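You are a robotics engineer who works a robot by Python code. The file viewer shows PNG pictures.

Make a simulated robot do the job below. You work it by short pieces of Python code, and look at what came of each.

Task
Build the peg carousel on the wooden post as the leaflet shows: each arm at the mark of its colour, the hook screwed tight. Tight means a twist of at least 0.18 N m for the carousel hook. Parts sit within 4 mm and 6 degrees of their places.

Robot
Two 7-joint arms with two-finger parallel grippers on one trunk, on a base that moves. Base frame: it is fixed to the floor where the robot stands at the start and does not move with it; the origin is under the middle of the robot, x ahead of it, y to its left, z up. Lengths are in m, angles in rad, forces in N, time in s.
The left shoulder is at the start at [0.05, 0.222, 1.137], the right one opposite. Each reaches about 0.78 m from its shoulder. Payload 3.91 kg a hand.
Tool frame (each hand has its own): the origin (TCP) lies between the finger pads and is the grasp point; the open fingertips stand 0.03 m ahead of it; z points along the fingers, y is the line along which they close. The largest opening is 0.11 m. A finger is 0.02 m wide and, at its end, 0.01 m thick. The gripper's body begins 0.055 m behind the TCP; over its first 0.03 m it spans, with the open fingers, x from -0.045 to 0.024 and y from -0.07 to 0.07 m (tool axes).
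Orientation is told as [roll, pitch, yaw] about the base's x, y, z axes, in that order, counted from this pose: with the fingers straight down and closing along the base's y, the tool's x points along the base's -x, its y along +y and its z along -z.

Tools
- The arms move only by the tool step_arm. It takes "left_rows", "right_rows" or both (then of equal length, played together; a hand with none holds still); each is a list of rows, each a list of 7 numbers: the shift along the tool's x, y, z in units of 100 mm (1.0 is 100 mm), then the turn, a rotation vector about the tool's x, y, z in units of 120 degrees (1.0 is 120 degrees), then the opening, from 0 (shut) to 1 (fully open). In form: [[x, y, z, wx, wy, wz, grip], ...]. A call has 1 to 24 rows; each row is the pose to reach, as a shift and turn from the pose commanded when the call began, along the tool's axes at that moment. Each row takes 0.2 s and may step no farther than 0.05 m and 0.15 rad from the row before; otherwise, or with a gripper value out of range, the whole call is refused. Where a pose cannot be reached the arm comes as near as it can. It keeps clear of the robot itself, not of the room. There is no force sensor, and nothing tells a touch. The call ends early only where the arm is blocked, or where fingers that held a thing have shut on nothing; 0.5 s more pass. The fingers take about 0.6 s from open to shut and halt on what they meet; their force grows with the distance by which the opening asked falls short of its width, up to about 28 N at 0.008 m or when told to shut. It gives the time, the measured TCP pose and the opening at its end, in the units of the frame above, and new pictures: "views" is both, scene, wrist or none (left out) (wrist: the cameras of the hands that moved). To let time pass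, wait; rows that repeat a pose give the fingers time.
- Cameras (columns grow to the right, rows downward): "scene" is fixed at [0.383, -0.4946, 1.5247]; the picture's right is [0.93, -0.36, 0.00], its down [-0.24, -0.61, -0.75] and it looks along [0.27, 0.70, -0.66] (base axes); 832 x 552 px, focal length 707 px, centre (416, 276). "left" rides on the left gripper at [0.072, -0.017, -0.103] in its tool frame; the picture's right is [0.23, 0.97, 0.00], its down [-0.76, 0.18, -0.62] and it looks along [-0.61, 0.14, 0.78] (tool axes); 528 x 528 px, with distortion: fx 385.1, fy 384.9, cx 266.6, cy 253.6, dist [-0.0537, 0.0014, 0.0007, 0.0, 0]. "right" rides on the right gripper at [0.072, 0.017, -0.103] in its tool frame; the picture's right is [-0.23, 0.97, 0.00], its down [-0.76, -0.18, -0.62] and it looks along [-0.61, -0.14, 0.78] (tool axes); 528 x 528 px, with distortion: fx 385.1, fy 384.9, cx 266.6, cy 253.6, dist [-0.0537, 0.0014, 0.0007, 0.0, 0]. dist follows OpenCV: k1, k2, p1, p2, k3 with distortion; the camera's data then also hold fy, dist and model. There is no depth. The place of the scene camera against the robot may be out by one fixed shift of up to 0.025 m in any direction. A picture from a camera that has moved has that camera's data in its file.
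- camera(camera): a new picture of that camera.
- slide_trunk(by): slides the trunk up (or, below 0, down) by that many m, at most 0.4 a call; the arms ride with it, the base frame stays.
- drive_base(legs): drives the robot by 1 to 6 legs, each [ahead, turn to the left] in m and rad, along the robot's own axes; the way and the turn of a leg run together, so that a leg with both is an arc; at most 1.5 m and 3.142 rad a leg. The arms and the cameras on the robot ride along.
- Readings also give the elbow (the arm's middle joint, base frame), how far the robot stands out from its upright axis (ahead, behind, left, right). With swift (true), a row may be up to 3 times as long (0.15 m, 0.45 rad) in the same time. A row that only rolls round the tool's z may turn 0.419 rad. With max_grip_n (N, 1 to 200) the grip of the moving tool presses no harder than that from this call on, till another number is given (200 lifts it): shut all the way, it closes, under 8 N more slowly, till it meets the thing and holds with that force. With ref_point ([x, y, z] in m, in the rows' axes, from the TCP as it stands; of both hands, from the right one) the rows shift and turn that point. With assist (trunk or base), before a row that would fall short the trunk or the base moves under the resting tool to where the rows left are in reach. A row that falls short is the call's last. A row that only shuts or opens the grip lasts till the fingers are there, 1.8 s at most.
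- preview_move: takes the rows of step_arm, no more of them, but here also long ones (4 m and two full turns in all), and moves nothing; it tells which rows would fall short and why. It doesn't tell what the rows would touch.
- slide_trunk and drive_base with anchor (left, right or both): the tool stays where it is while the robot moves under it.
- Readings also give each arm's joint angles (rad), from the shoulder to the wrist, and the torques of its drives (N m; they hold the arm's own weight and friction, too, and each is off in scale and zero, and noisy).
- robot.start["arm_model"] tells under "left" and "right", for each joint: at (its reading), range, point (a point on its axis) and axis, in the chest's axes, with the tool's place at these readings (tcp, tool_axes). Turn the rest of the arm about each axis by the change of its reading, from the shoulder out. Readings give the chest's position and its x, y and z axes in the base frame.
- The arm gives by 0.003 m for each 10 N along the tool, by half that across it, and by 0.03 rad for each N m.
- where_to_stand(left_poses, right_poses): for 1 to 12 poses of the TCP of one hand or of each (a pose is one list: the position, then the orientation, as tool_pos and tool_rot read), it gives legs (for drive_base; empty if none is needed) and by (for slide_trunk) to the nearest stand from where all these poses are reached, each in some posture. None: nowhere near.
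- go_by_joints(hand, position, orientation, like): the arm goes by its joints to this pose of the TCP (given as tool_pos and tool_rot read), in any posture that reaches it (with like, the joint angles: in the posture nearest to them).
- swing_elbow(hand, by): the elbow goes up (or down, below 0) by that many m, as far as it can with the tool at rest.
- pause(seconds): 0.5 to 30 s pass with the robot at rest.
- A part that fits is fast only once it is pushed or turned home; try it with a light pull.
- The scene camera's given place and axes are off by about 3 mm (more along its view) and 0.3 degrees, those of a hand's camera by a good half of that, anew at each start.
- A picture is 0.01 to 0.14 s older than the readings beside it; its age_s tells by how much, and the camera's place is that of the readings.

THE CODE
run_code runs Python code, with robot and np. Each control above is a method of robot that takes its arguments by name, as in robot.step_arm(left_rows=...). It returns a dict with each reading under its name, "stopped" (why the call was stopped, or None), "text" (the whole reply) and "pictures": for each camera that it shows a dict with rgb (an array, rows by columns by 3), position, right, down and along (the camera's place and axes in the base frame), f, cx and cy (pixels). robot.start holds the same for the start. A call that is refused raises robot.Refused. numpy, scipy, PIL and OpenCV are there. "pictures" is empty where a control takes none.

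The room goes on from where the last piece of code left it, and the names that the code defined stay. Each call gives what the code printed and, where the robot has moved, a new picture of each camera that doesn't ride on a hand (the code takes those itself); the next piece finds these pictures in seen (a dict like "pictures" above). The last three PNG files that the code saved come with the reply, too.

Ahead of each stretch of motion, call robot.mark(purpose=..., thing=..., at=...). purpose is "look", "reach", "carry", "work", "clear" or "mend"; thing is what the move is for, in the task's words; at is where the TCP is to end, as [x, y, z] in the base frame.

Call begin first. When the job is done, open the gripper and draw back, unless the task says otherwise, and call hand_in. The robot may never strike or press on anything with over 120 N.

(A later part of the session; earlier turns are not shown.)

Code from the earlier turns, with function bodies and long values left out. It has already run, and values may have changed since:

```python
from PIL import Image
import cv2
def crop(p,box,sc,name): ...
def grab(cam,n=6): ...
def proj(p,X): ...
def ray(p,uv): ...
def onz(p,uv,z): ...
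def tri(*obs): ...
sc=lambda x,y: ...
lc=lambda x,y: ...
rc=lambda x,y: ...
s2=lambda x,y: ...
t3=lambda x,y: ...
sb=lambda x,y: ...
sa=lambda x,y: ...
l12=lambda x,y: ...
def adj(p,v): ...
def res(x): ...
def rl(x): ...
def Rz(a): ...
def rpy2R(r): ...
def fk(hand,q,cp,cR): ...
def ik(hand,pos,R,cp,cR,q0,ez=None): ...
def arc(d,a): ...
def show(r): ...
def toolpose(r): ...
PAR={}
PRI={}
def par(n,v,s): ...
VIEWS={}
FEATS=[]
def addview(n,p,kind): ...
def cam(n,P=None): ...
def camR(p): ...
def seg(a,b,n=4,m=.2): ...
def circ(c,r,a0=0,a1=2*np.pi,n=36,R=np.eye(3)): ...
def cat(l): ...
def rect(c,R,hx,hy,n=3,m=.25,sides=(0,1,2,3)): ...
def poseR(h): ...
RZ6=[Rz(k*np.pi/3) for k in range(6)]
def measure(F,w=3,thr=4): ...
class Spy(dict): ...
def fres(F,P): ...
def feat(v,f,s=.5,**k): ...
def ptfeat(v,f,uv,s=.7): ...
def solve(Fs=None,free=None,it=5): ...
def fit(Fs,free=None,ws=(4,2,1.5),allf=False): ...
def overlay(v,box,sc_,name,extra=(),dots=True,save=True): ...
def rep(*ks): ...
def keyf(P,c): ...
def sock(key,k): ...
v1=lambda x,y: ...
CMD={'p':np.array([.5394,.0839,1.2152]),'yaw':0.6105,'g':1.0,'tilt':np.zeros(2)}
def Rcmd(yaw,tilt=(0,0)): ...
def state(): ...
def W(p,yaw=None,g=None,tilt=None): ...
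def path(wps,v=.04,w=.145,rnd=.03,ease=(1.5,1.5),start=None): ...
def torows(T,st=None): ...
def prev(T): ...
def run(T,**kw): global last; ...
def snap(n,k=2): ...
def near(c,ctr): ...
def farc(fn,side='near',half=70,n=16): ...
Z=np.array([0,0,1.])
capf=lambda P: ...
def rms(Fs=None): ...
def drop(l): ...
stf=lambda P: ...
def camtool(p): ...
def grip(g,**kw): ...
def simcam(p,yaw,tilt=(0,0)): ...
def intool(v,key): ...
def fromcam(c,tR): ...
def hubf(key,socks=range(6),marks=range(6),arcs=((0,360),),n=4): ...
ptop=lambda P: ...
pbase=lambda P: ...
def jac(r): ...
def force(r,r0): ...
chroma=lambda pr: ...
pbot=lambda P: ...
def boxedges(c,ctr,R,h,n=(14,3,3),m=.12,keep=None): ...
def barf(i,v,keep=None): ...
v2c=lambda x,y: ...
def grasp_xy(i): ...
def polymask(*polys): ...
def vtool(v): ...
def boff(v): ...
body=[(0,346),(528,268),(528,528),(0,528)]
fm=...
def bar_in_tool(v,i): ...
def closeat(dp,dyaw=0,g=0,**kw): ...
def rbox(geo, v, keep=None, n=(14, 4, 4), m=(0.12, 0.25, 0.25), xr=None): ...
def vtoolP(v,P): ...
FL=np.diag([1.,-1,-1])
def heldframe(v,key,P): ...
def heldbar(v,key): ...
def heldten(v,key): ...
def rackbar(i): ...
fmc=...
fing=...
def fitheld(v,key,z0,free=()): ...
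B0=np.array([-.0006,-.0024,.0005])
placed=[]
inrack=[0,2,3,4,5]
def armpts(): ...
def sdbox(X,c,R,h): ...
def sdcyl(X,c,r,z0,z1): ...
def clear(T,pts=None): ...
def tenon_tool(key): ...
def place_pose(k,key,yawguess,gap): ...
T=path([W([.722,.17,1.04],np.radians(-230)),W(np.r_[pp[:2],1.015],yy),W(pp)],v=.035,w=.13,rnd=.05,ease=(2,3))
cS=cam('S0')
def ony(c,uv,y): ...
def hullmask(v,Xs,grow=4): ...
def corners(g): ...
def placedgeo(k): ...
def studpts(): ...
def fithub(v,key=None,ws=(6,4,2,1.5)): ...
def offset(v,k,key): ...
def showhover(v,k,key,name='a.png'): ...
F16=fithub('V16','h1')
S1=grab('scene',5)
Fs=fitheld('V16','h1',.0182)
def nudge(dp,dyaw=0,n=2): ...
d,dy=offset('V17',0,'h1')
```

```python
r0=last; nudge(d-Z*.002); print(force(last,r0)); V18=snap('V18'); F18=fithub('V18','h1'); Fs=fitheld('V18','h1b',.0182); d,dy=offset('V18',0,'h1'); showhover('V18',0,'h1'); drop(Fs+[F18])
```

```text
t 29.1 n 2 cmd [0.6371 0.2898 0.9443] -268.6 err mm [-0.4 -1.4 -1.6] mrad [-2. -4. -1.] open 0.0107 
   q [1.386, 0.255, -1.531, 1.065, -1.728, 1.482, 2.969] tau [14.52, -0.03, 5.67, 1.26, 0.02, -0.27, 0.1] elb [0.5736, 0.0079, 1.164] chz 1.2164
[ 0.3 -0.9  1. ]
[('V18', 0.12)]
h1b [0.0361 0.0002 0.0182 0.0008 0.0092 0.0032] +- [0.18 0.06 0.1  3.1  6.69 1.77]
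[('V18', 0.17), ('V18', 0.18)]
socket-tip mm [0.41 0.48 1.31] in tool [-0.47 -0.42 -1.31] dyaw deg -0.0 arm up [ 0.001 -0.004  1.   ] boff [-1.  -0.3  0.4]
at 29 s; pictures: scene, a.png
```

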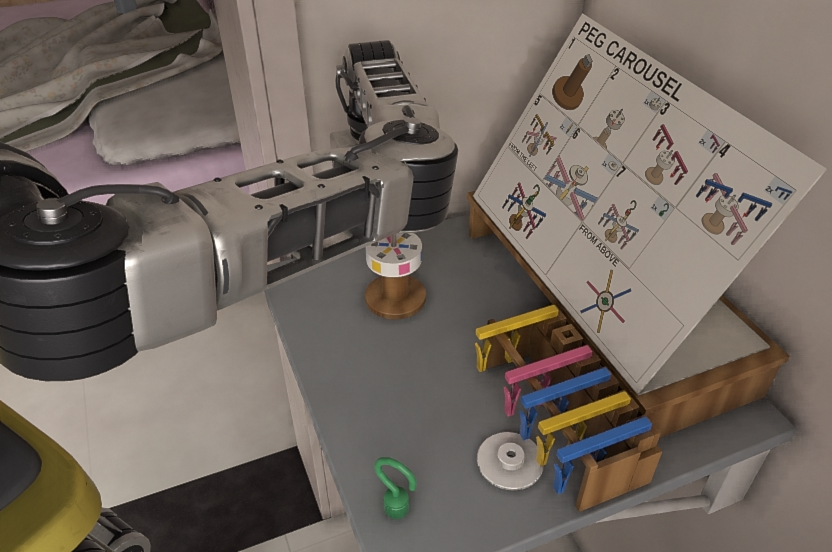

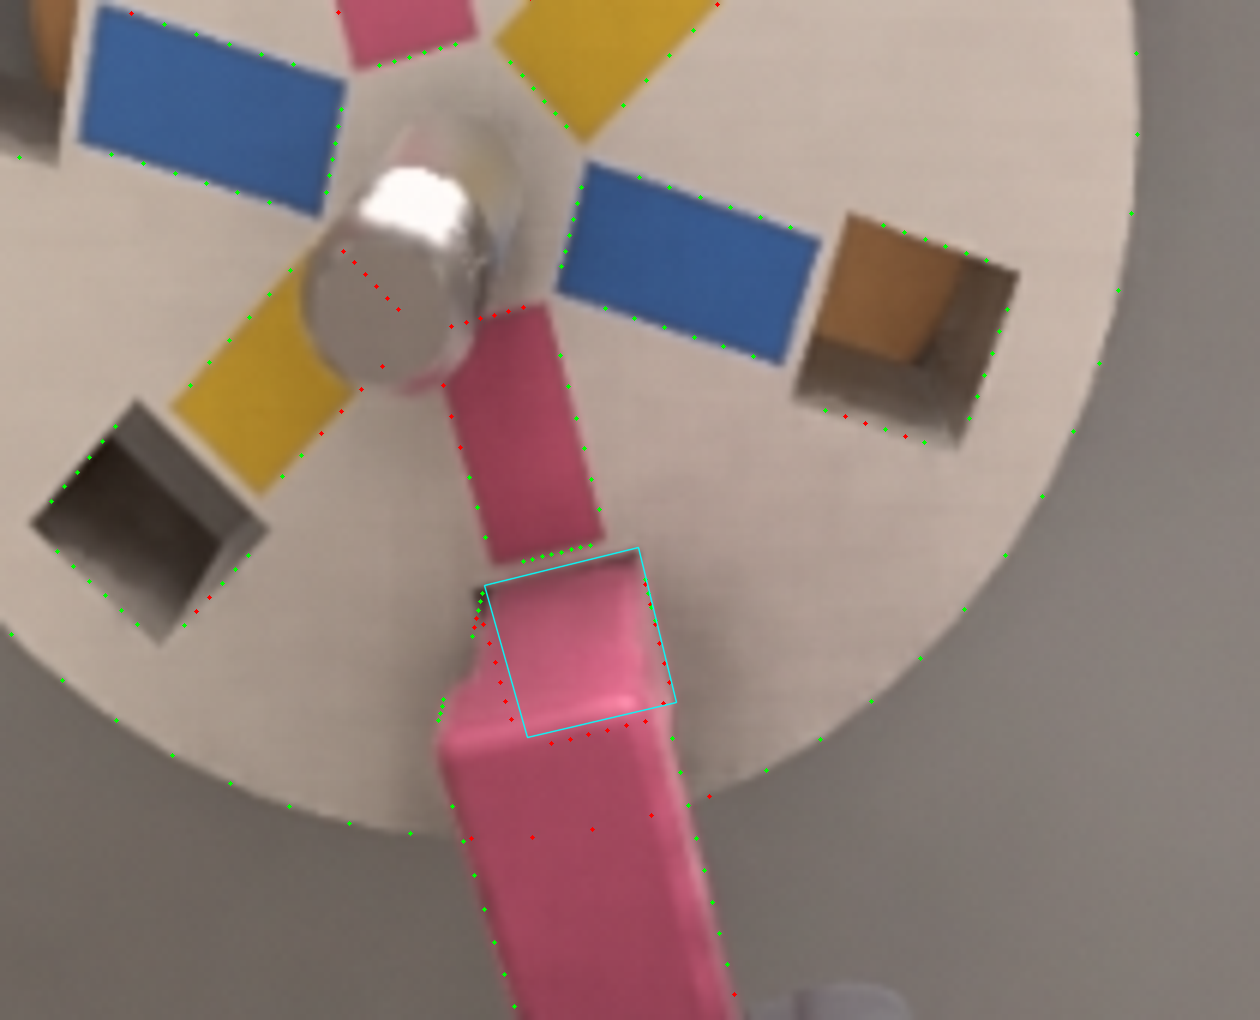

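```python
def armshift(va,vb):
    # shift of the held bar's end in the picture (px)
    a=VIEWS[va][0]['_g'][:,122:150,226:252].transpose(1,2,0).astype(np.float32); b=VIEWS[vb][0]['_g'][:,112:160,216:262].transpose(1,2,0).astype(np.float32)
    a=cv2.resize(a,None,fx=4,fy=4); b=cv2.resize(b,None,fx=4,fy=4); m=cv2.matchTemplate(b,a,cv2.TM_CCOEFF_NORMED); return np.array(cv2.minMaxLoc(m)[3])/4-10
NV=[19]
def look(k,key,n=2):
    v='V%d'%NV[0]; NV[0]+=1; snap(v,n); F=fithub(v,key); d,dy=offset(v,k,key); showhover(v,k,key); drop([F]); return v,d,dy
nudge(np.array([.0003,.0003,-.007]),n=3); print(force(last,r0)); v,d,dy=look(0,'h1'); print(armshift('V17',v))
```

```text
t 30.2 n 3 cmd [0.6374 0.2901 0.9373] -268.6 err mm [ 1.  -0.9  0.1] mrad [-8. -1. -2.] open 0.0107 
   q [1.374, 0.246, -1.534, 1.044, -1.731, 1.471, 2.96] tau [14.93, -1.23, 5.89, 0.7, -0.07, -0.7, 0.01] elb [0.5735, 0.0107, 1.1606] chz 1.2165
[-0.7 -3.1  1.6]
[('V19', 0.13)]
socket-tip mm [-0.14  0.56  8.16] in tool [-0.5   0.12 -8.16] dyaw deg 0.04 arm up [ 0.002 -0.001  1.   ] boff [-0.7 -0.5  0.4]
[ 0.5  -0.25]
at 30 s; pictures: scene, a.png
```

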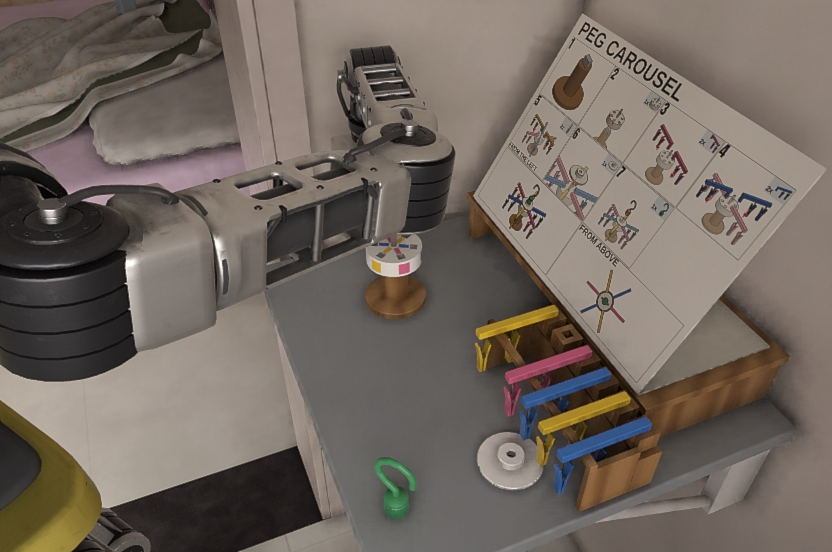

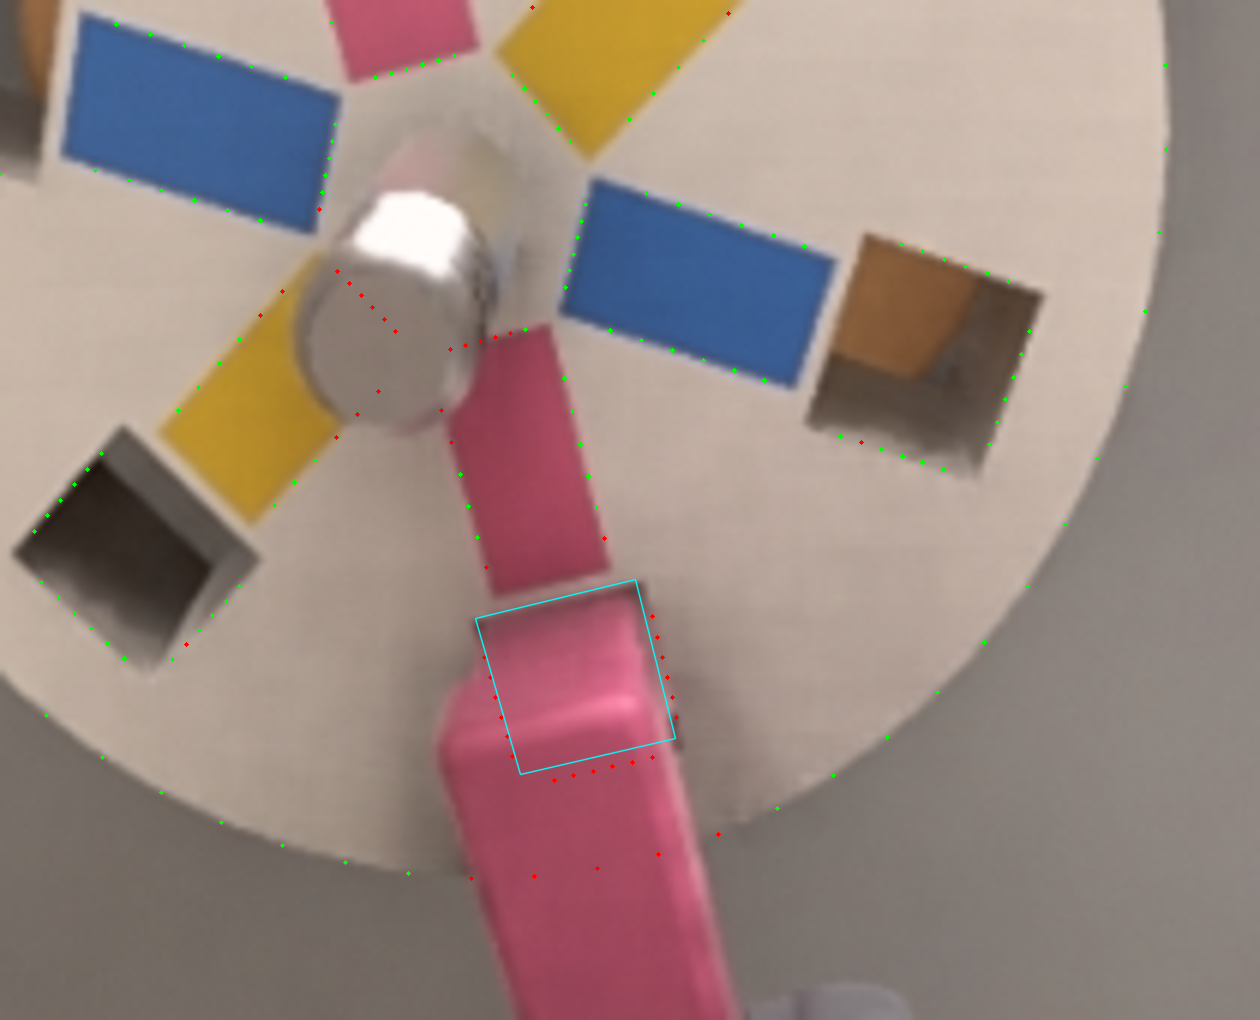

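```python
robot.mark(purpose='work',thing='pink arm',at=[.6374,.2893,.925])
nudge(np.array([0,-.0008,-.0125]),n=4); print(force(last,r0)); v,d,dy=look(0,'h1'); print(armshift('V17',v))
```

```text
t 31.1 n 4 cmd [0.6374 0.2893 0.9248] -268.6 err mm [-0.1  0.   3. ] mrad [-3. -3.  1.] open 0.0107 
   q [1.358, 0.246, -1.541, 1.038, -1.742, 1.45, 2.957] tau [13.8, -0.12, 5.43, 0.19, -0.06, -0.18, 0.03] elb [0.5706, 0.0137, 1.1566] chz 1.2165
[-0.4 -0.4  2.2]
[('V20', 0.12)]
socket-tip mm [ 0.03  0.6  18.59] in tool [ -0.56  -0.1  -18.59] dyaw deg -0.02 arm up [-0.    -0.007  1.   ] boff [-1.  -0.   2.7]
[0.5 0. ]
at 31 s; pictures: scene, a.png
```

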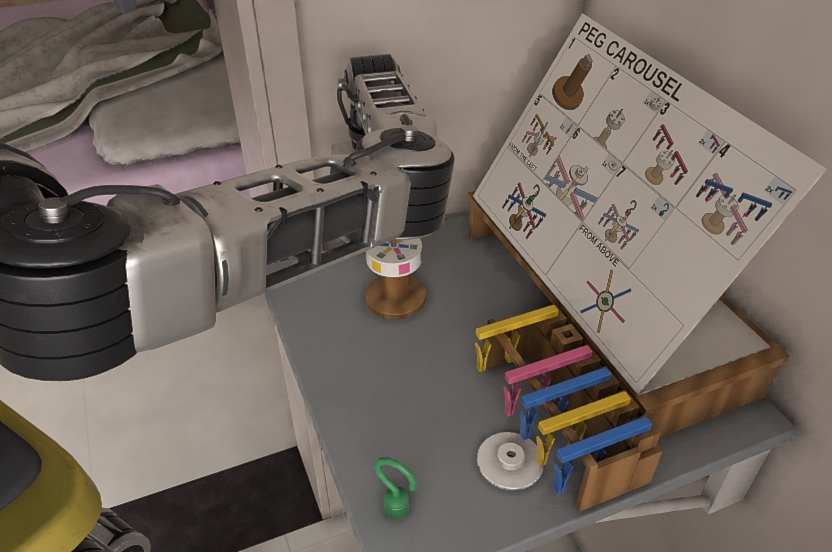

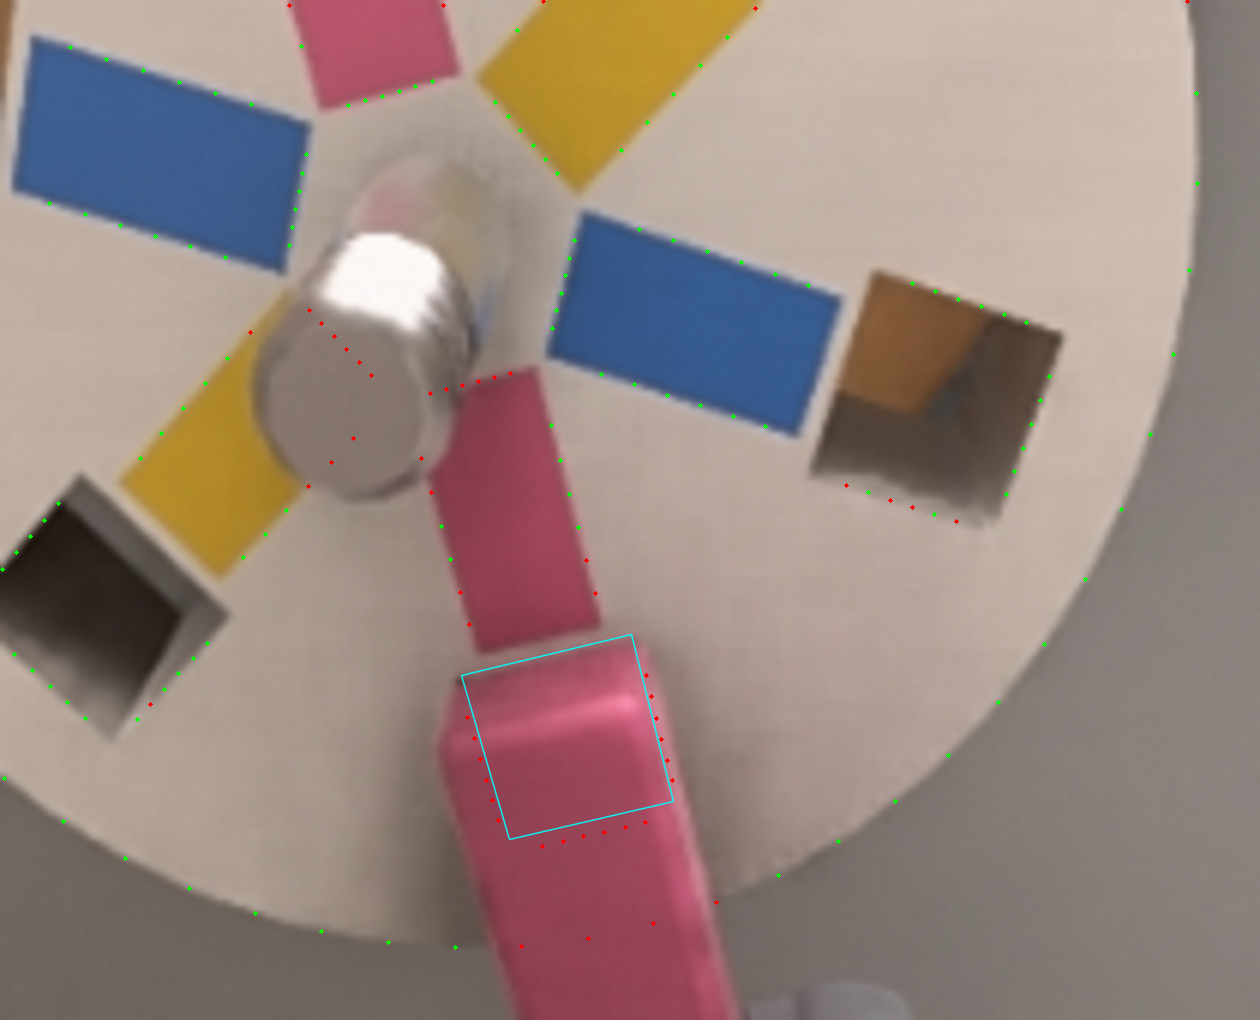

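```python
robot.mark(purpose='clear',thing='pink arm',at=[.6374,.2893,.99])
grip(.27); v,d,dy=look(0,'h1'); print(armshift('V17',v)); placed.append(0)
a=overlay(v,(120,0,400,330),2.5,'a.png',extra=[corners(placedgeo(0))[[1,3,7,5]]])
B1=np.array([-.0007,-.0018,.001])
g=grasp_xy(2)-B1[:2]
T=path([W(np.r_[CMD['p'][:2],.995]),W([.70,.17,.995],np.radians(-226)),W(np.r_[g,.975],.0245-np.pi),W(np.r_[g,.937])],v=.04,rnd=.03,ease=(1.5,2)); print(prev(T),len(T))
fpts=np.array([[x,y,z] for x in(-.01,.01) for y in(-.028,-.015,.015,.028) for z in(.03,.015,0)])
print(clear(T,fpts))
```

```text
t 31.6 n 1 cmd [0.6374 0.2893 0.9248] -268.6 err mm [-0.7 -1.4 -0.7] mrad [-3. -3.  1.] open 0.0298 
   q [1.354, 0.244, -1.541, 1.037, -1.744, 1.447, 2.957] tau [14.06, 0.47, 5.96, 0.87, 0.02, -0.11, 0.09] elb [0.5713, 0.0094, 1.1546] chz 1.2164
[('V21', 0.34)]
socket-tip mm [-0.    1.7  21.08] in tool [ -1.61  -0.06 -21.09] dyaw deg 0.12 arm up [ 0.001 -0.004  1.   ] boff [-0.9 -1.   0.1]
[1.75 8.  ]
every row is in reach 15
{'hub': 7, 'stud': 30, 'wall': 87, 'leaf': 61, 'arm0': 8, 'rack0': 44, 'rack2': 15, 'rack3': 13, 'rack4': 43, 'rack5': 81}
at 32 s; pictures: scene, a.png
```

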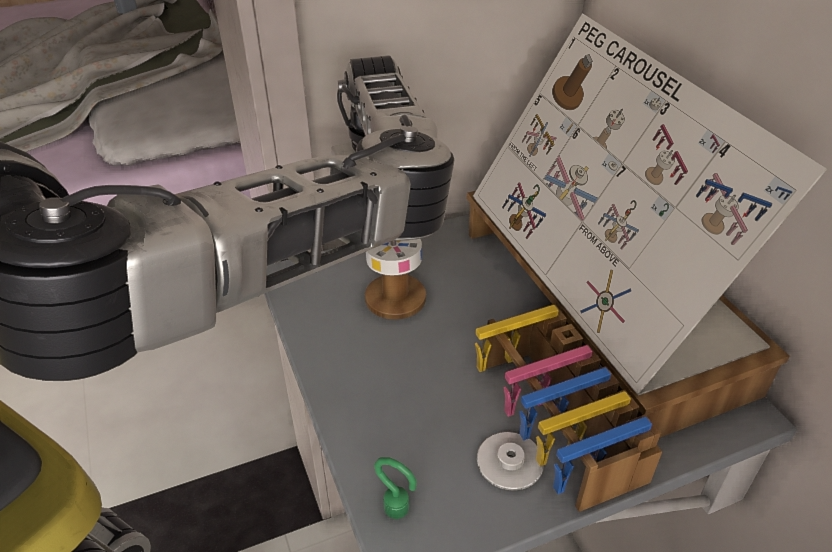

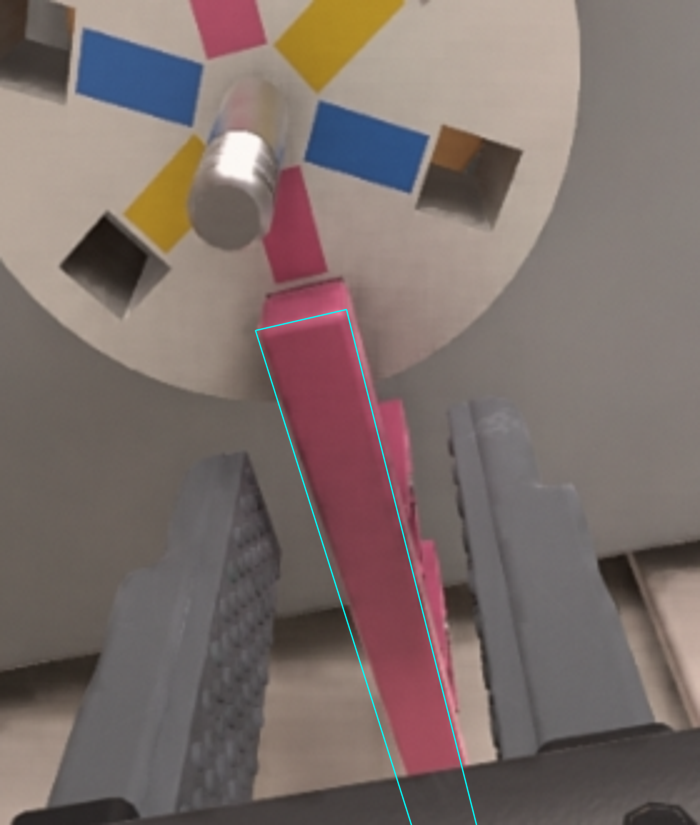

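```python
def hubpose(v,name,init,key=None,ws=(6,4,3,2,1.5),keepF=False):
    par(name,np.r_[init,0,0][:6],[.005]*3+[.05,.2,.2]); h=PAR[name]; R=poseR(h)
    occ=[np.vstack([circ(h[:3]+R[:,2]*z,.006,n=10)[0] for z in(0,.036)])]+[corners(placedgeo(k)) for k in placed]
    if key: occ+=[corners(heldbar(v,key)(PAR)),corners(heldten(v,key)(PAR))]
    F=feat(v,hubf(name,n=6),mask=polymask(*hullmask(v,occ),body)); fit([F],free=[name],ws=ws); rms([F]); rep(name)
    if not keepF: drop([F])
    return F
hubpose('V20','hA',PAR['hub'],'h1')
PAR['vV21'][:]=PAR['vV20']
F=hubpose('V21','hB',np.r_[PAR['hub'],-.06,0],keepF=True); overlay('V21',(100,0,380,220),4.5,'a.png'); drop([F])
S2=grab('scene',4); addview('S2',S2,'S')
Image.fromarray(np.hstack([overlay(s,(355,215,435,325),8,'',dots=False,save=False) for s in('S1','S2')])).save('b.png')
```

```text
[('V20', 0.12)]
hA [ 0.6378  0.2318  0.8991  1.5951 -0.0043 -0.0033] +- [0.03 0.03 0.13 1.17 4.28 3.76]
[('V21', 0.12)]
hB [ 0.6369  0.2315  0.8995  1.5946 -0.078  -0.0038] +- [0.03 0.03 0.11 1.1  3.63 3.13]
at 32 s; pictures: a.png, b.png
```

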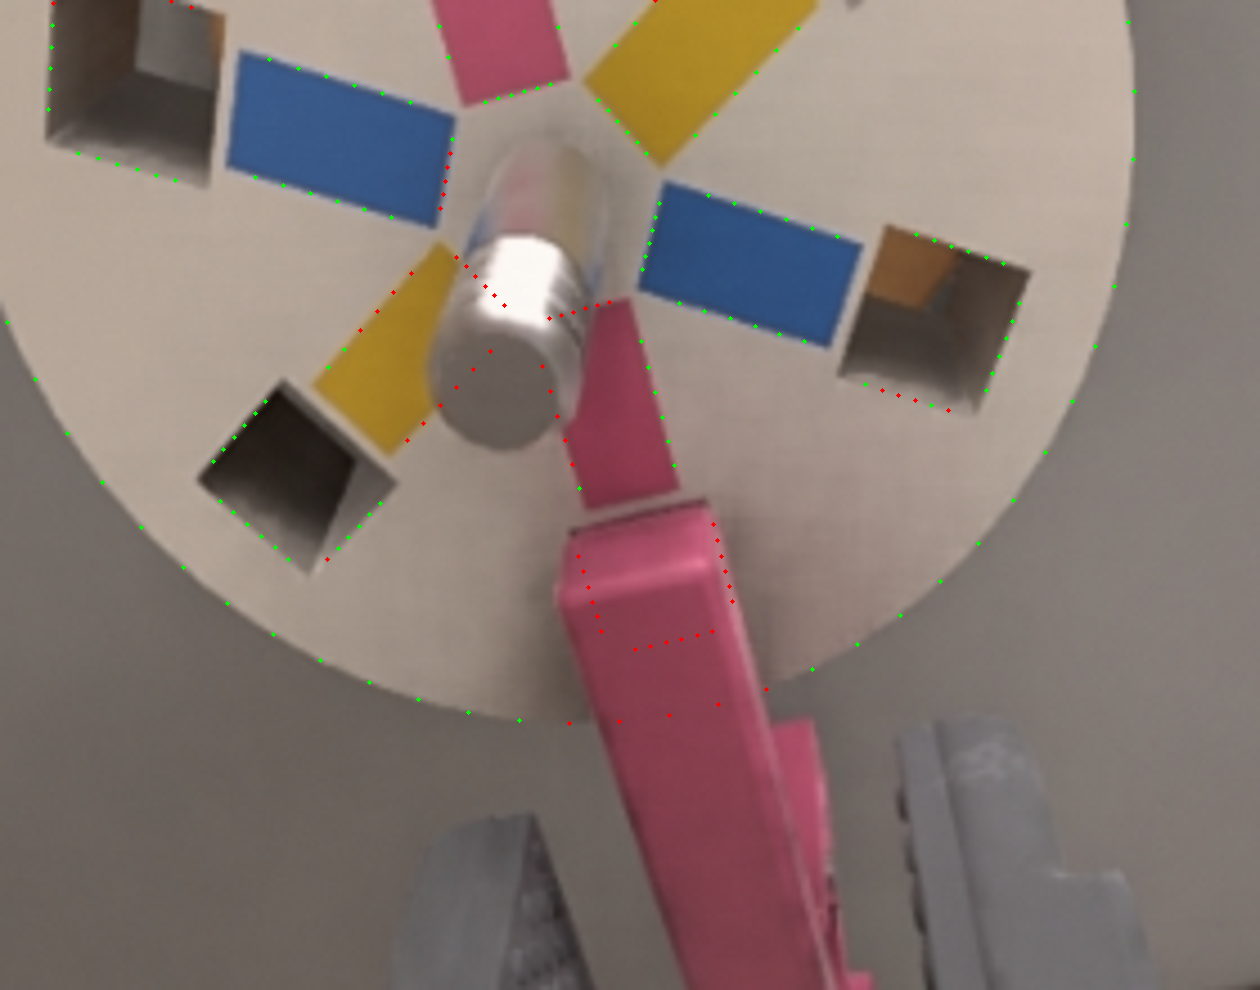

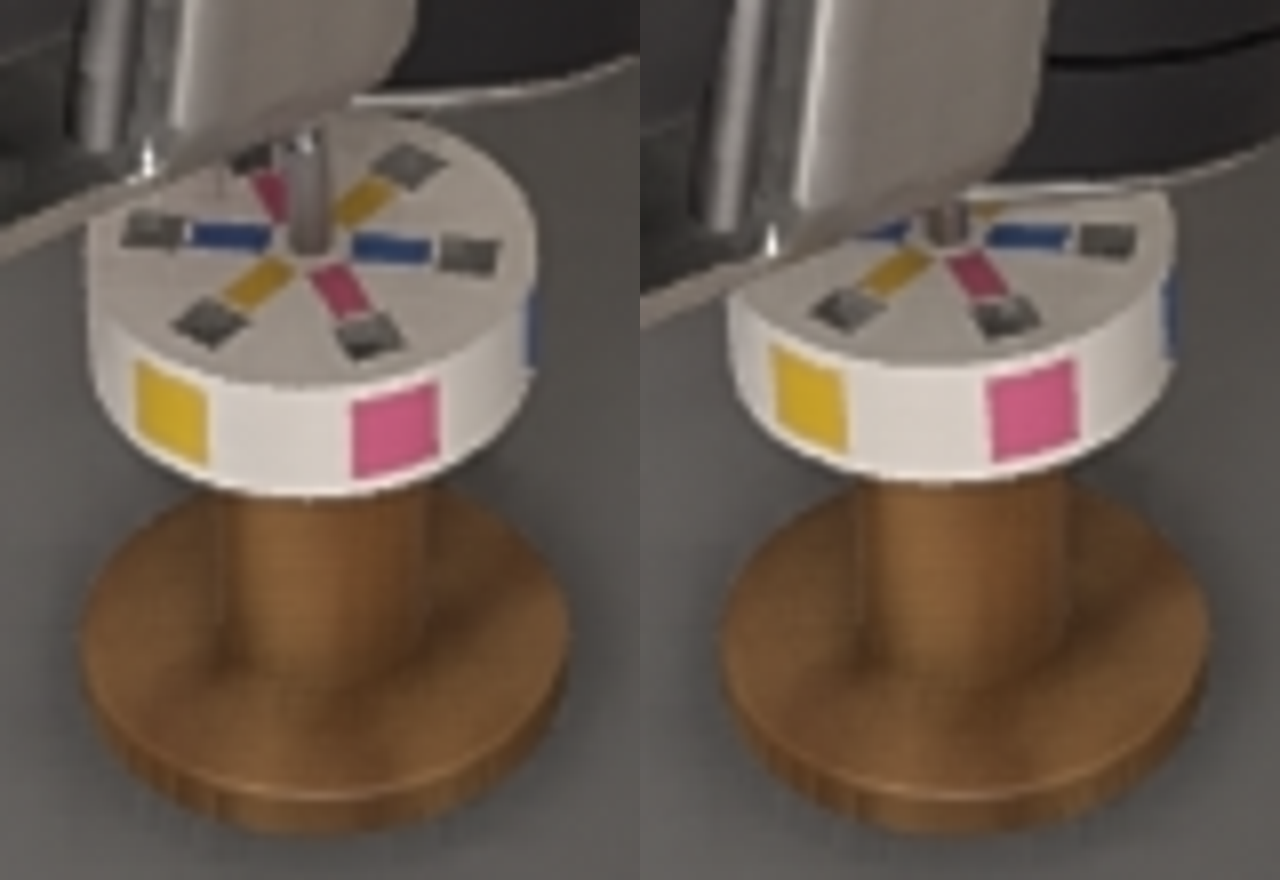

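```python
robot.mark(purpose='reach',thing='pink arm',at=[*map(float,g),.912])
run(T)
def lookrack(i,mask):
    v='V%d'%NV[0]; NV[0]+=1; snap(v,2); PRI['v'+v][1][:3]=.0007
    Fs=[feat(v,rbox(rackbar(j),v,n=(24,6,3),m=(.05,.2,.3)),s=.6,mask=mask) for j in inrack if abs(j-i)<=2]
    fit(Fs,free=['v'+v],ws=(5,3,2,1.5)); rms(Fs); print('boff',(boff(v)*1e3).round(1),'bar',bar_in_tool(v,i)); overlay(v,(60,0,480,330),2.5,'a.png'); drop(Fs); return v
v=lookrack(2,fm)
```

```text
t 35.1 n 15 cmd [ 0.7558 -0.0309  0.937 ] -178.6 err mm [-0.5 -2.2 -0.5] mrad [4. 0. 0.] open 0.0298 
   q [1.337, 1.145, -1.546, 1.456, -1.644, 1.37, 0.902] tau [9.61, 2.77, 6.66, 0.63, -0.05, -0.1, 0.16] elb [0.568, -0.2491, 1.1838] chz 1.2166
[('V22', 0.25), ('V22', 0.24), ('V22', 0.24), ('V22', 0.14)]
boff [-2.7 -3.2  0.8] bar (array([37.0535, -1.3287, 42.2277]), array([-72.9464,  -1.1822,  42.2722]))
at 35 s; pictures: scene, a.png
```

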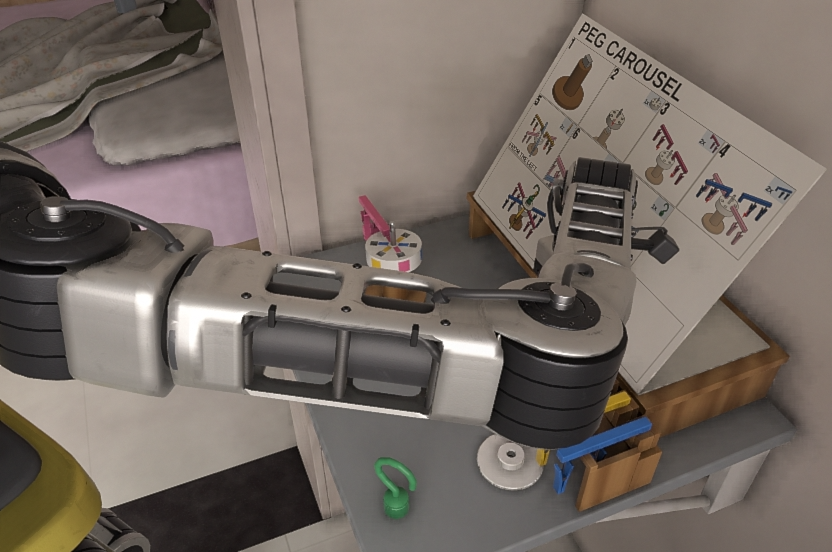

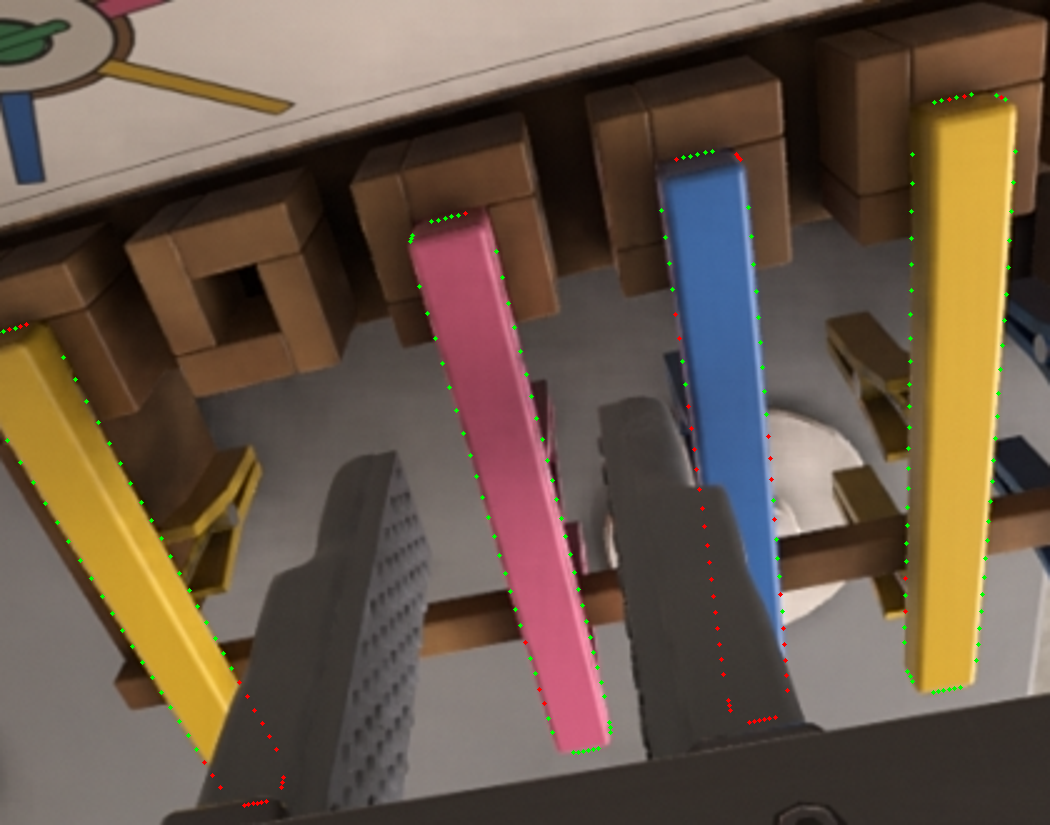

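```python
def takebar(v,i):
    a,b=bar_in_tool(v,i); p,R=vtool(v); y0=a[1]+(b[1]-a[1])*.33
    dp=R@np.array([a[0]-35.8,y0,a[2]-18.2])/1e3; dp[:2]-=R[:2,2]*(a[2]-18.2)/1e3*0
    T=path([W(CMD['p']+dp)],v=.015,ease=(1,1.5)); k=T[-1].copy(); k1=k.copy(); k1[4]=.2; k[4]=0
    run(np.vstack([T,k1,k])); inrack.remove(i)
    return lookrack(i,fmc)
v=takebar(v,2); z0=bar_in_tool(v,2)[0][2]/1e3
par('h2',[.0358,.0002,z0,0,0,0],.001)
S3=grab('scene',4); addview('S3',S3,'S'); F=hubpose('S3','hC',np.r_[PAR['hub']+[0,.0015,.0013,0],-.075,0],ws=(2,1.5)); hubpose('S1','hD',PAR['hub'],ws=(1.5,))
```

```text
t 36.8 n 5 cmd [ 0.757  -0.0295  0.913 ] -178.6 err mm [ 0.9 -1.2  0.8] mrad [ 2.  0. -1.] open 0.0109 
   q [1.292, 1.117, -1.557, 1.414, -1.656, 1.316, 0.894] tau [10.89, 2.04, 6.17, -0.05, 0.05, -0.02, 0.08] elb [0.573, -0.241, 1.1773] chz 1.2165
[('V23', 0.35), ('V23', 0.14), ('V23', 0.26)]
boff [-2.1 -2.9  0.8] bar (array([35.161 ,  0.2488, 18.3073]), array([-74.8386,   0.4933,  18.0975]))
[('S3', 0.12)]
hC [ 0.6378  0.2331  0.9003  1.5966 -0.0742 -0.0001] +- [0.75 2.17 1.81 5.54 4.97 4.75]
[('S1', 0.11)]
hD [0.6384 0.2334 0.8978 1.5953 0.0017 0.0042] +- [0.75 2.18 1.83 5.56 5.72 5.51]
at 37 s; pictures: scene, a.png
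```

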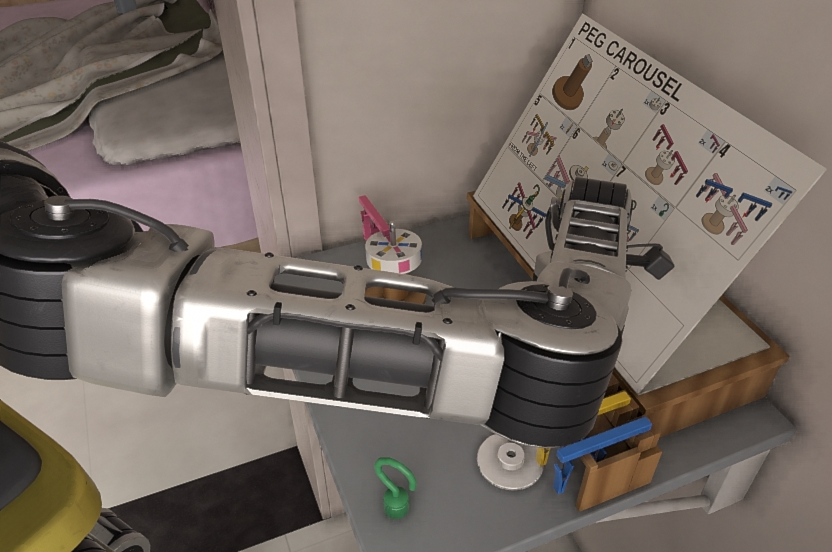

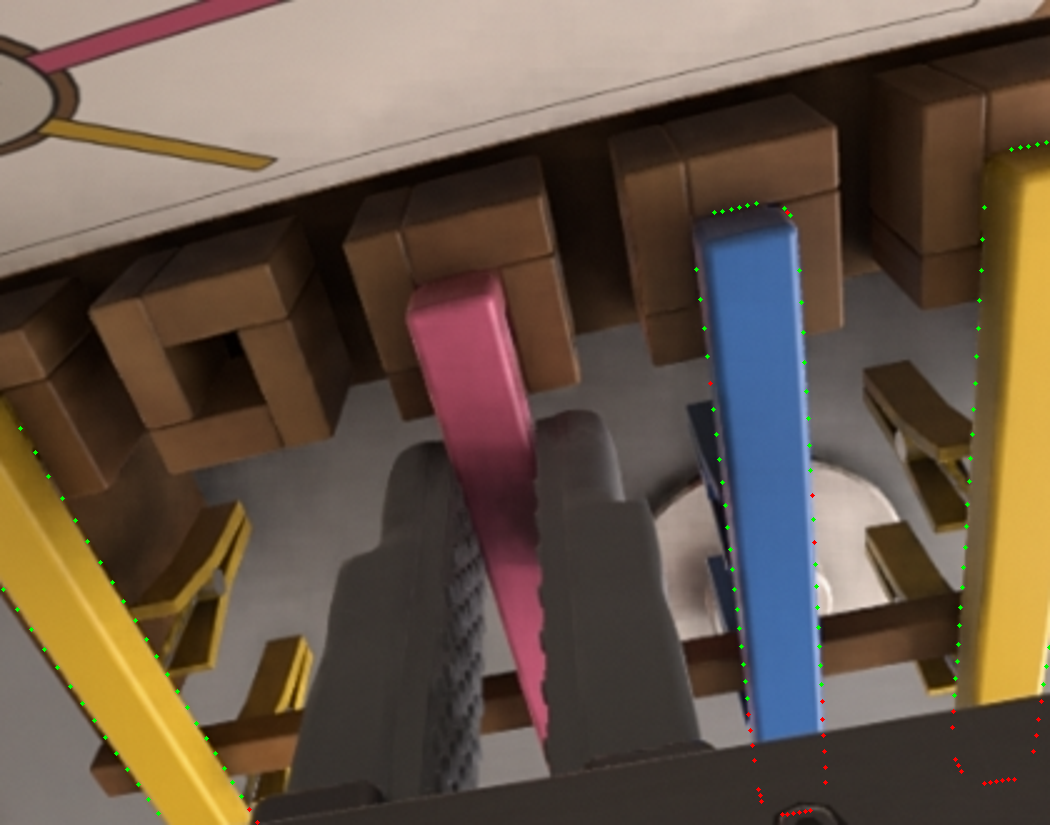

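```python
def tenon_tool(key):
    h=PAR[key]; R=cv2.Rodrigues(h[3:6].copy())[0]@FL; return h[:3]+R@np.array([-.0056,0,-PAR['bard'][2]-PAR['ten'][1]])
par('hc',PAR['hC'],.01)
def place_pose(k,key,yawguess,gap):
    y=PAR['hc'][3]+k*np.pi/3; y+=2*np.pi*round((np.radians(yawguess)-y)/(2*np.pi)); return sock('hc',k)(PAR)+Z*gap-Rcmd(y)@tenon_tool(key)-B0,y
def placedgeo(k):
    h=PAR['hc']; R=poseR(h)@RZ6[k]; d=PAR['bard']; return h[:3]+R@[PAR['hubd'][1]-.005+d[0]/2,0,d[2]/2],R,d/2
def offset(v,k,key):
    p,R=vtool(v); tip=p+R@tenon_tool(key); d=sock('hc',k)(PAR)-tip; o,Rh=heldframe(v,key,PAR)
    dy=(PAR['hc'][3]+k*np.pi/3+np.pi-np.arctan2(Rh[1,0],Rh[0,0])+np.pi)%(2*np.pi)-np.pi
    print('socket-tip mm',(d*1e3).round(2),'in tool',(R.T@d*1e3).round(2),'dyaw deg',round(np.degrees(dy),2),'arm up',Rh[:,2].round(3),'hub up',poseR(PAR['hc'])[:,2].round(3)); return d,dy
def showhover(v,k,key,name='a.png'):
    p,R=vtool(v); tip=p+R@tenon_tool(key); o,Rh=heldframe(v,key,PAR); tip[2]=sock('hc',k)(PAR)[2]
    overlay(v,(130,0,380,190),4,name,extra=[tip+np.array([[1,1,0],[1,-1,0],[-1,-1,0],[-1,1,0]])*.005@Rh.T])
def look(k,key,n=2,refit=False):
    v='V%d'%NV[0]; NV[0]+=1; snap(v,n); Fs=fitheld(v,key,PAR[key][2]) if refit else []
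    F=hubpose(v,'hc',PAR['hc'],key,ws=(7,5,4,3,2,1.5),keepF=True); d,dy=offset(v,k,key); showhover(v,k,key); drop([F]+Fs); return v,d,dy
pp,yy=place_pose(3,'h2',-88,.007); p=CMD['p'].copy()
T=path([W(np.r_[p[:2],1.02]),W(np.r_[pp[:2],1.015],yy),W(pp)],v=.035,w=.14,rnd=.035,ease=(4,3)); c=clear(T); print(prev(T),c,len(T),pp)
if min(c.values())>=6:
    robot.mark(purpose='carry',thing='pink arm',at=[*map(float,pp[:2]),.927])
    run(T); v,d,dy=look(3,'h2',3,True); vref=v
```

```text
every row is in reach {'hub': 10, 'stud': 16, 'wall': 173, 'leaf': 17, 'arm0': 40, 'rack0': 30, 'rack3': 27, 'rack4': 65, 'rack5': 103} 19 [0.6397 0.1779 0.956 ]
t 41.0 n 19 cmd [0.6397 0.1779 0.956 ] -88.5 err mm [ 0.5 -0.7  0.2] mrad [ 6.  0. -6.] open 0.0109 
   q [1.428, 0.667, -1.576, 1.56, -1.682, 1.471, -0.084] tau [12.63, 0.92, 6.54, 0.69, -0.07, -0.08, 0.17] elb [0.6043, -0.1089, 1.1751] chz 1.2099
h2 [ 0.0346 -0.0001  0.0183 -0.0039  0.0037 -0.018 ] +- [0.19 0.07 0.1  3.18 6.76 1.9 ]
[('V24', 0.32), ('V24', 0.14)]
[('V24', 0.12)]
hc [ 0.6372  0.2316  0.9005  1.596  -0.0759 -0.0029] +- [0.04 0.04 0.21 1.45 7.75 6.28]
socket-tip mm [-0.6   0.62 -6.88] in tool [ 0.6  -0.57  6.88] dyaw deg -0.94 arm up [-0.002 -0.008  1.   ] hub up [-0.003  0.076  0.997]
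at 41 s; pictures: scene, a.png
```

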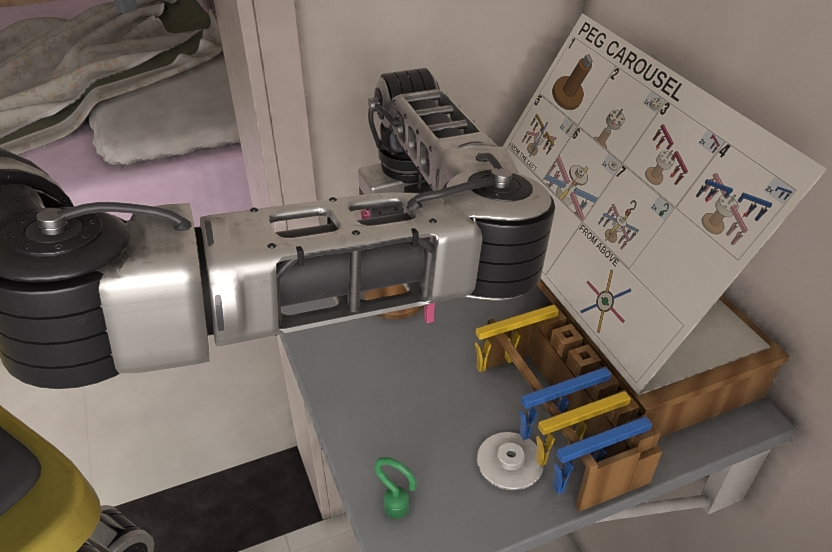

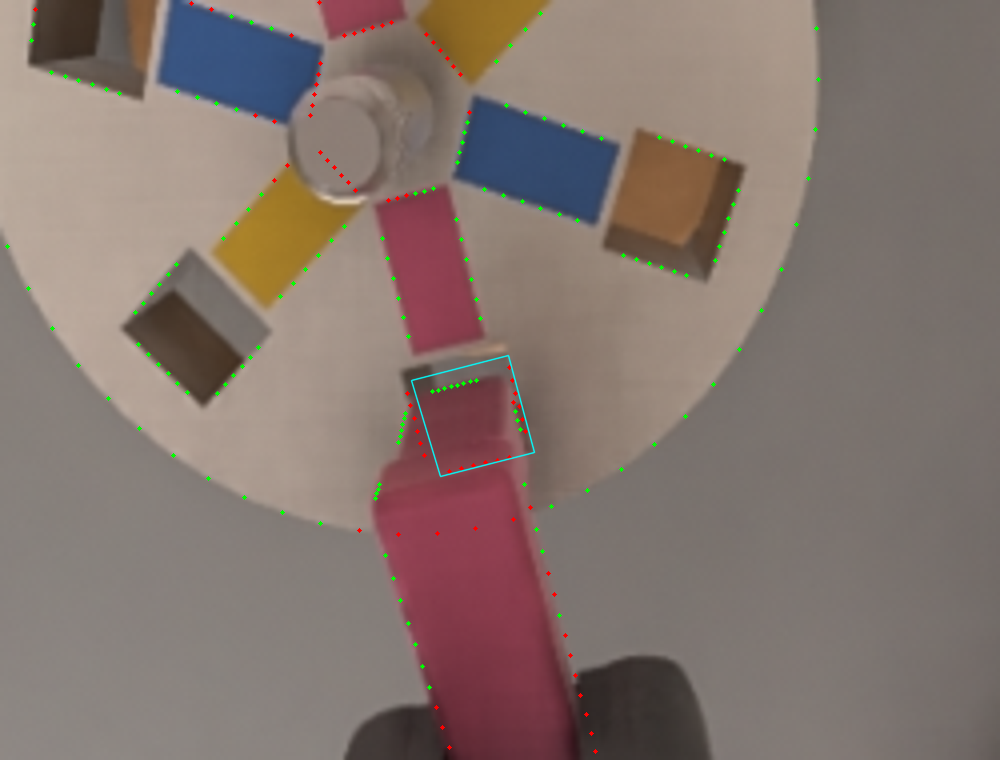

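```python
def fitheld(v,key,z0,free=(),x0=None):
    par(key,[PAR[key][0] if key in PAR else .0355,.00025,z0,-.002,-.005,.0005],[.003,.00005,.00005,.001,.006,.0005])
    Fs=[feat(v,rbox(heldbar(v,key),v,keep=lambda ax,u:u[0]>.45 and not(ax==1 and u[2]<0),n=(60,4,4),m=(.03,.25,.3)),mask=fing),feat(v,rbox(heldten(v,key),v,keep=lambda ax,u:u[2]<.5 and u[0]>-.3,n=(6,8,8),m=(.2,.2,.12)))]
    fit(Fs,free=[key]+list(free),ws=(3,2,1.5,1.)); rep(key); rms(Fs); return Fs
print(armshift('V17',v))
Fs=fitheld(v,'h2',z0); d,dy=offset(v,3,'h2')
def zoomhover(v,k,key,name='a.png'):
    p,R=vtool(v); tip=p+R@tenon_tool(key); o,Rh=heldframe(v,key,PAR); tip[2]=sock('hc',k)(PAR)[2]
    return overlay(v,(205,70,290,160),9,name,extra=[tip+np.array([[1,1,0],[1,-1,0],[-1,-1,0],[-1,1,0]])*.005@Rh.T])
Image.fromarray(np.hstack([zoomhover(v,3,'h2'),overlay('V16',(205,70,290,160),9,'',save=False,dots=False)])).save('a.png'); drop(Fs)
```

```text
[10. 10.]
h2 [ 0.0349  0.0002  0.0183 -0.002  -0.0065  0.0006] +- [0.14 0.03 0.05 0.97 4.85 0.5 ]
[('V24', 0.24), ('V24', 0.19)]
socket-tip mm [-0.68  0.62 -6.94] in tool [ 0.6  -0.65  6.95] dyaw deg 0.12 arm up [-0.     0.002  1.   ] hub up [-0.003  0.076  0.997]
at 41 s; pictures: a.png
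```

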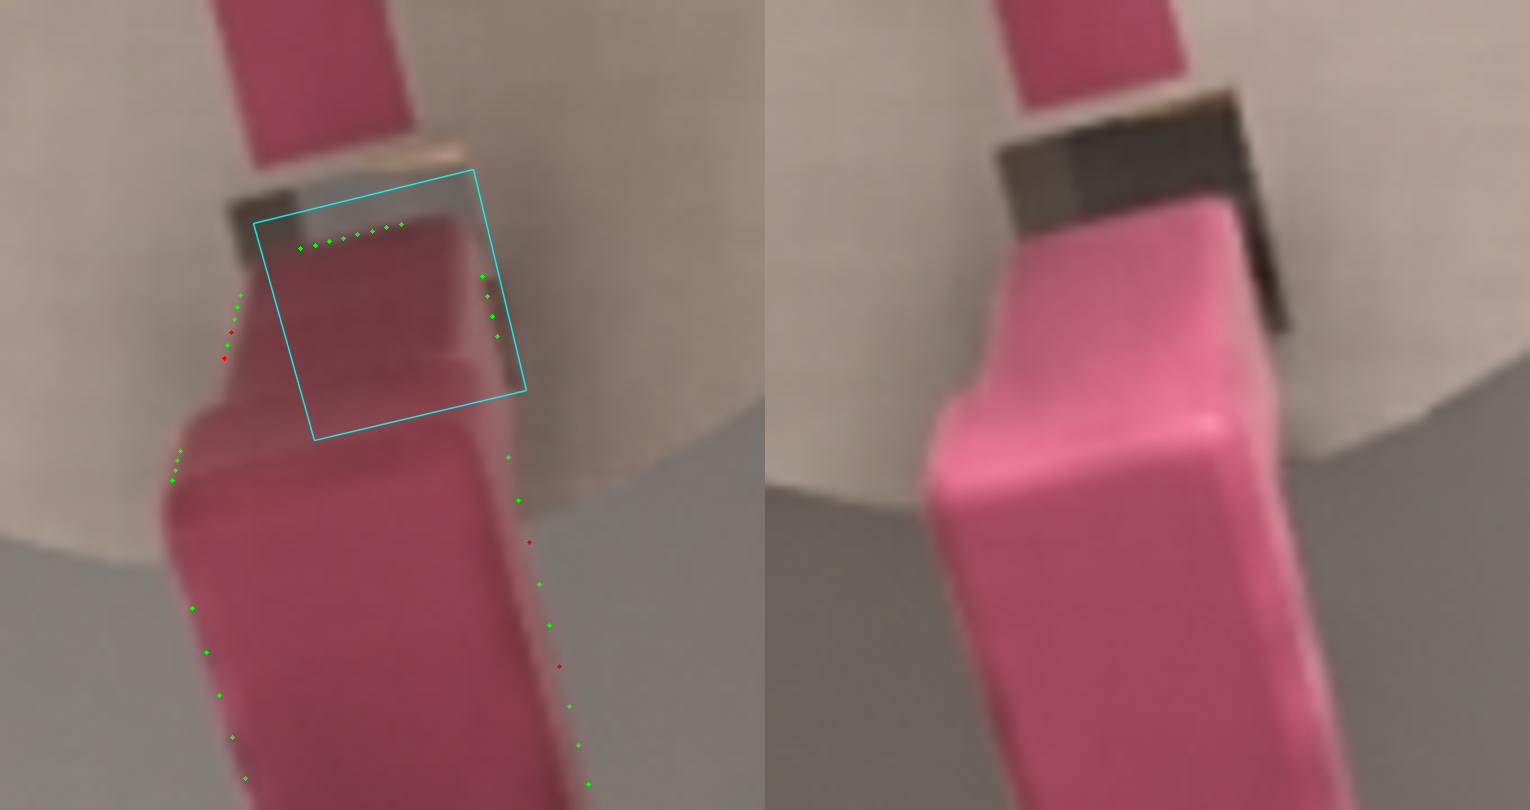

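```python
nudge(d+Z*.0018); v,d,dy=look(3,'h2'); a=zoomhover(v,3,'h2'); r0=last
if np.linalg.norm(d[:2])<.0008:
    nudge(np.r_[d[:2]*.7,d[2]-.004]); print(force(last,r0)); v,d,dy=look(3,'h2'); Image.fromarray(np.hstack([a,zoomhover(v,3,'h2')])).save('a.png')
```

```text
t 41.8 n 2 cmd [0.6391 0.1785 0.9509] -88.5 err mm [ 0.5 -0.9 -1.4] mrad [ 5.  0. -6.] open 0.0109 
   q [1.419, 0.66, -1.581, 1.553, -1.689, 1.463, -0.082] tau [12.75, 0.78, 6.74, 0.19, 0.0, -0.13, 0.02] elb [0.6025, -0.1059, 1.1709] chz 1.2099
[('V25', 0.12)]
hc [ 0.6381  0.2321  0.9011  1.5963 -0.0705 -0.0033] +- [0.03 0.03 0.17 1.27 6.22 5.27]
socket-tip mm [-0.07 -0.61 -1.58] in tool [-0.62 -0.08  1.57] dyaw deg 0.13 arm up [-0.001  0.003  1.   ] hub up [-0.003  0.07   0.998]
t 42.5 n 2 cmd [0.639  0.178  0.9453] -88.5 err mm [-0.1 -0.  -1.3] mrad [ 6. -3. -7.] open 0.0109 
   q [1.408, 0.661, -1.585, 1.555, -1.698, 1.452, -0.079] tau [12.17, -0.09, 6.34, 0.78, 0.21, -0.07, 0.08] elb [0.6014, -0.1076, 1.1694] chz 1.2099
[1.3 0.1 0.8]
[('V26', 0.12)]
hc [ 0.6373  0.2318  0.9005  1.5833 -0.0526 -0.0378] +- [0.04 0.04 0.18 1.38 5.84 5.45]
socket-tip mm [-0.09 -0.11  3.4 ] in tool [-0.1  -0.08 -3.4 ] dyaw deg -0.44 arm up [-0.005  0.004  1.   ] hub up [-0.038  0.053  0.998]
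at 43 s; pictures: scene, a.png
```

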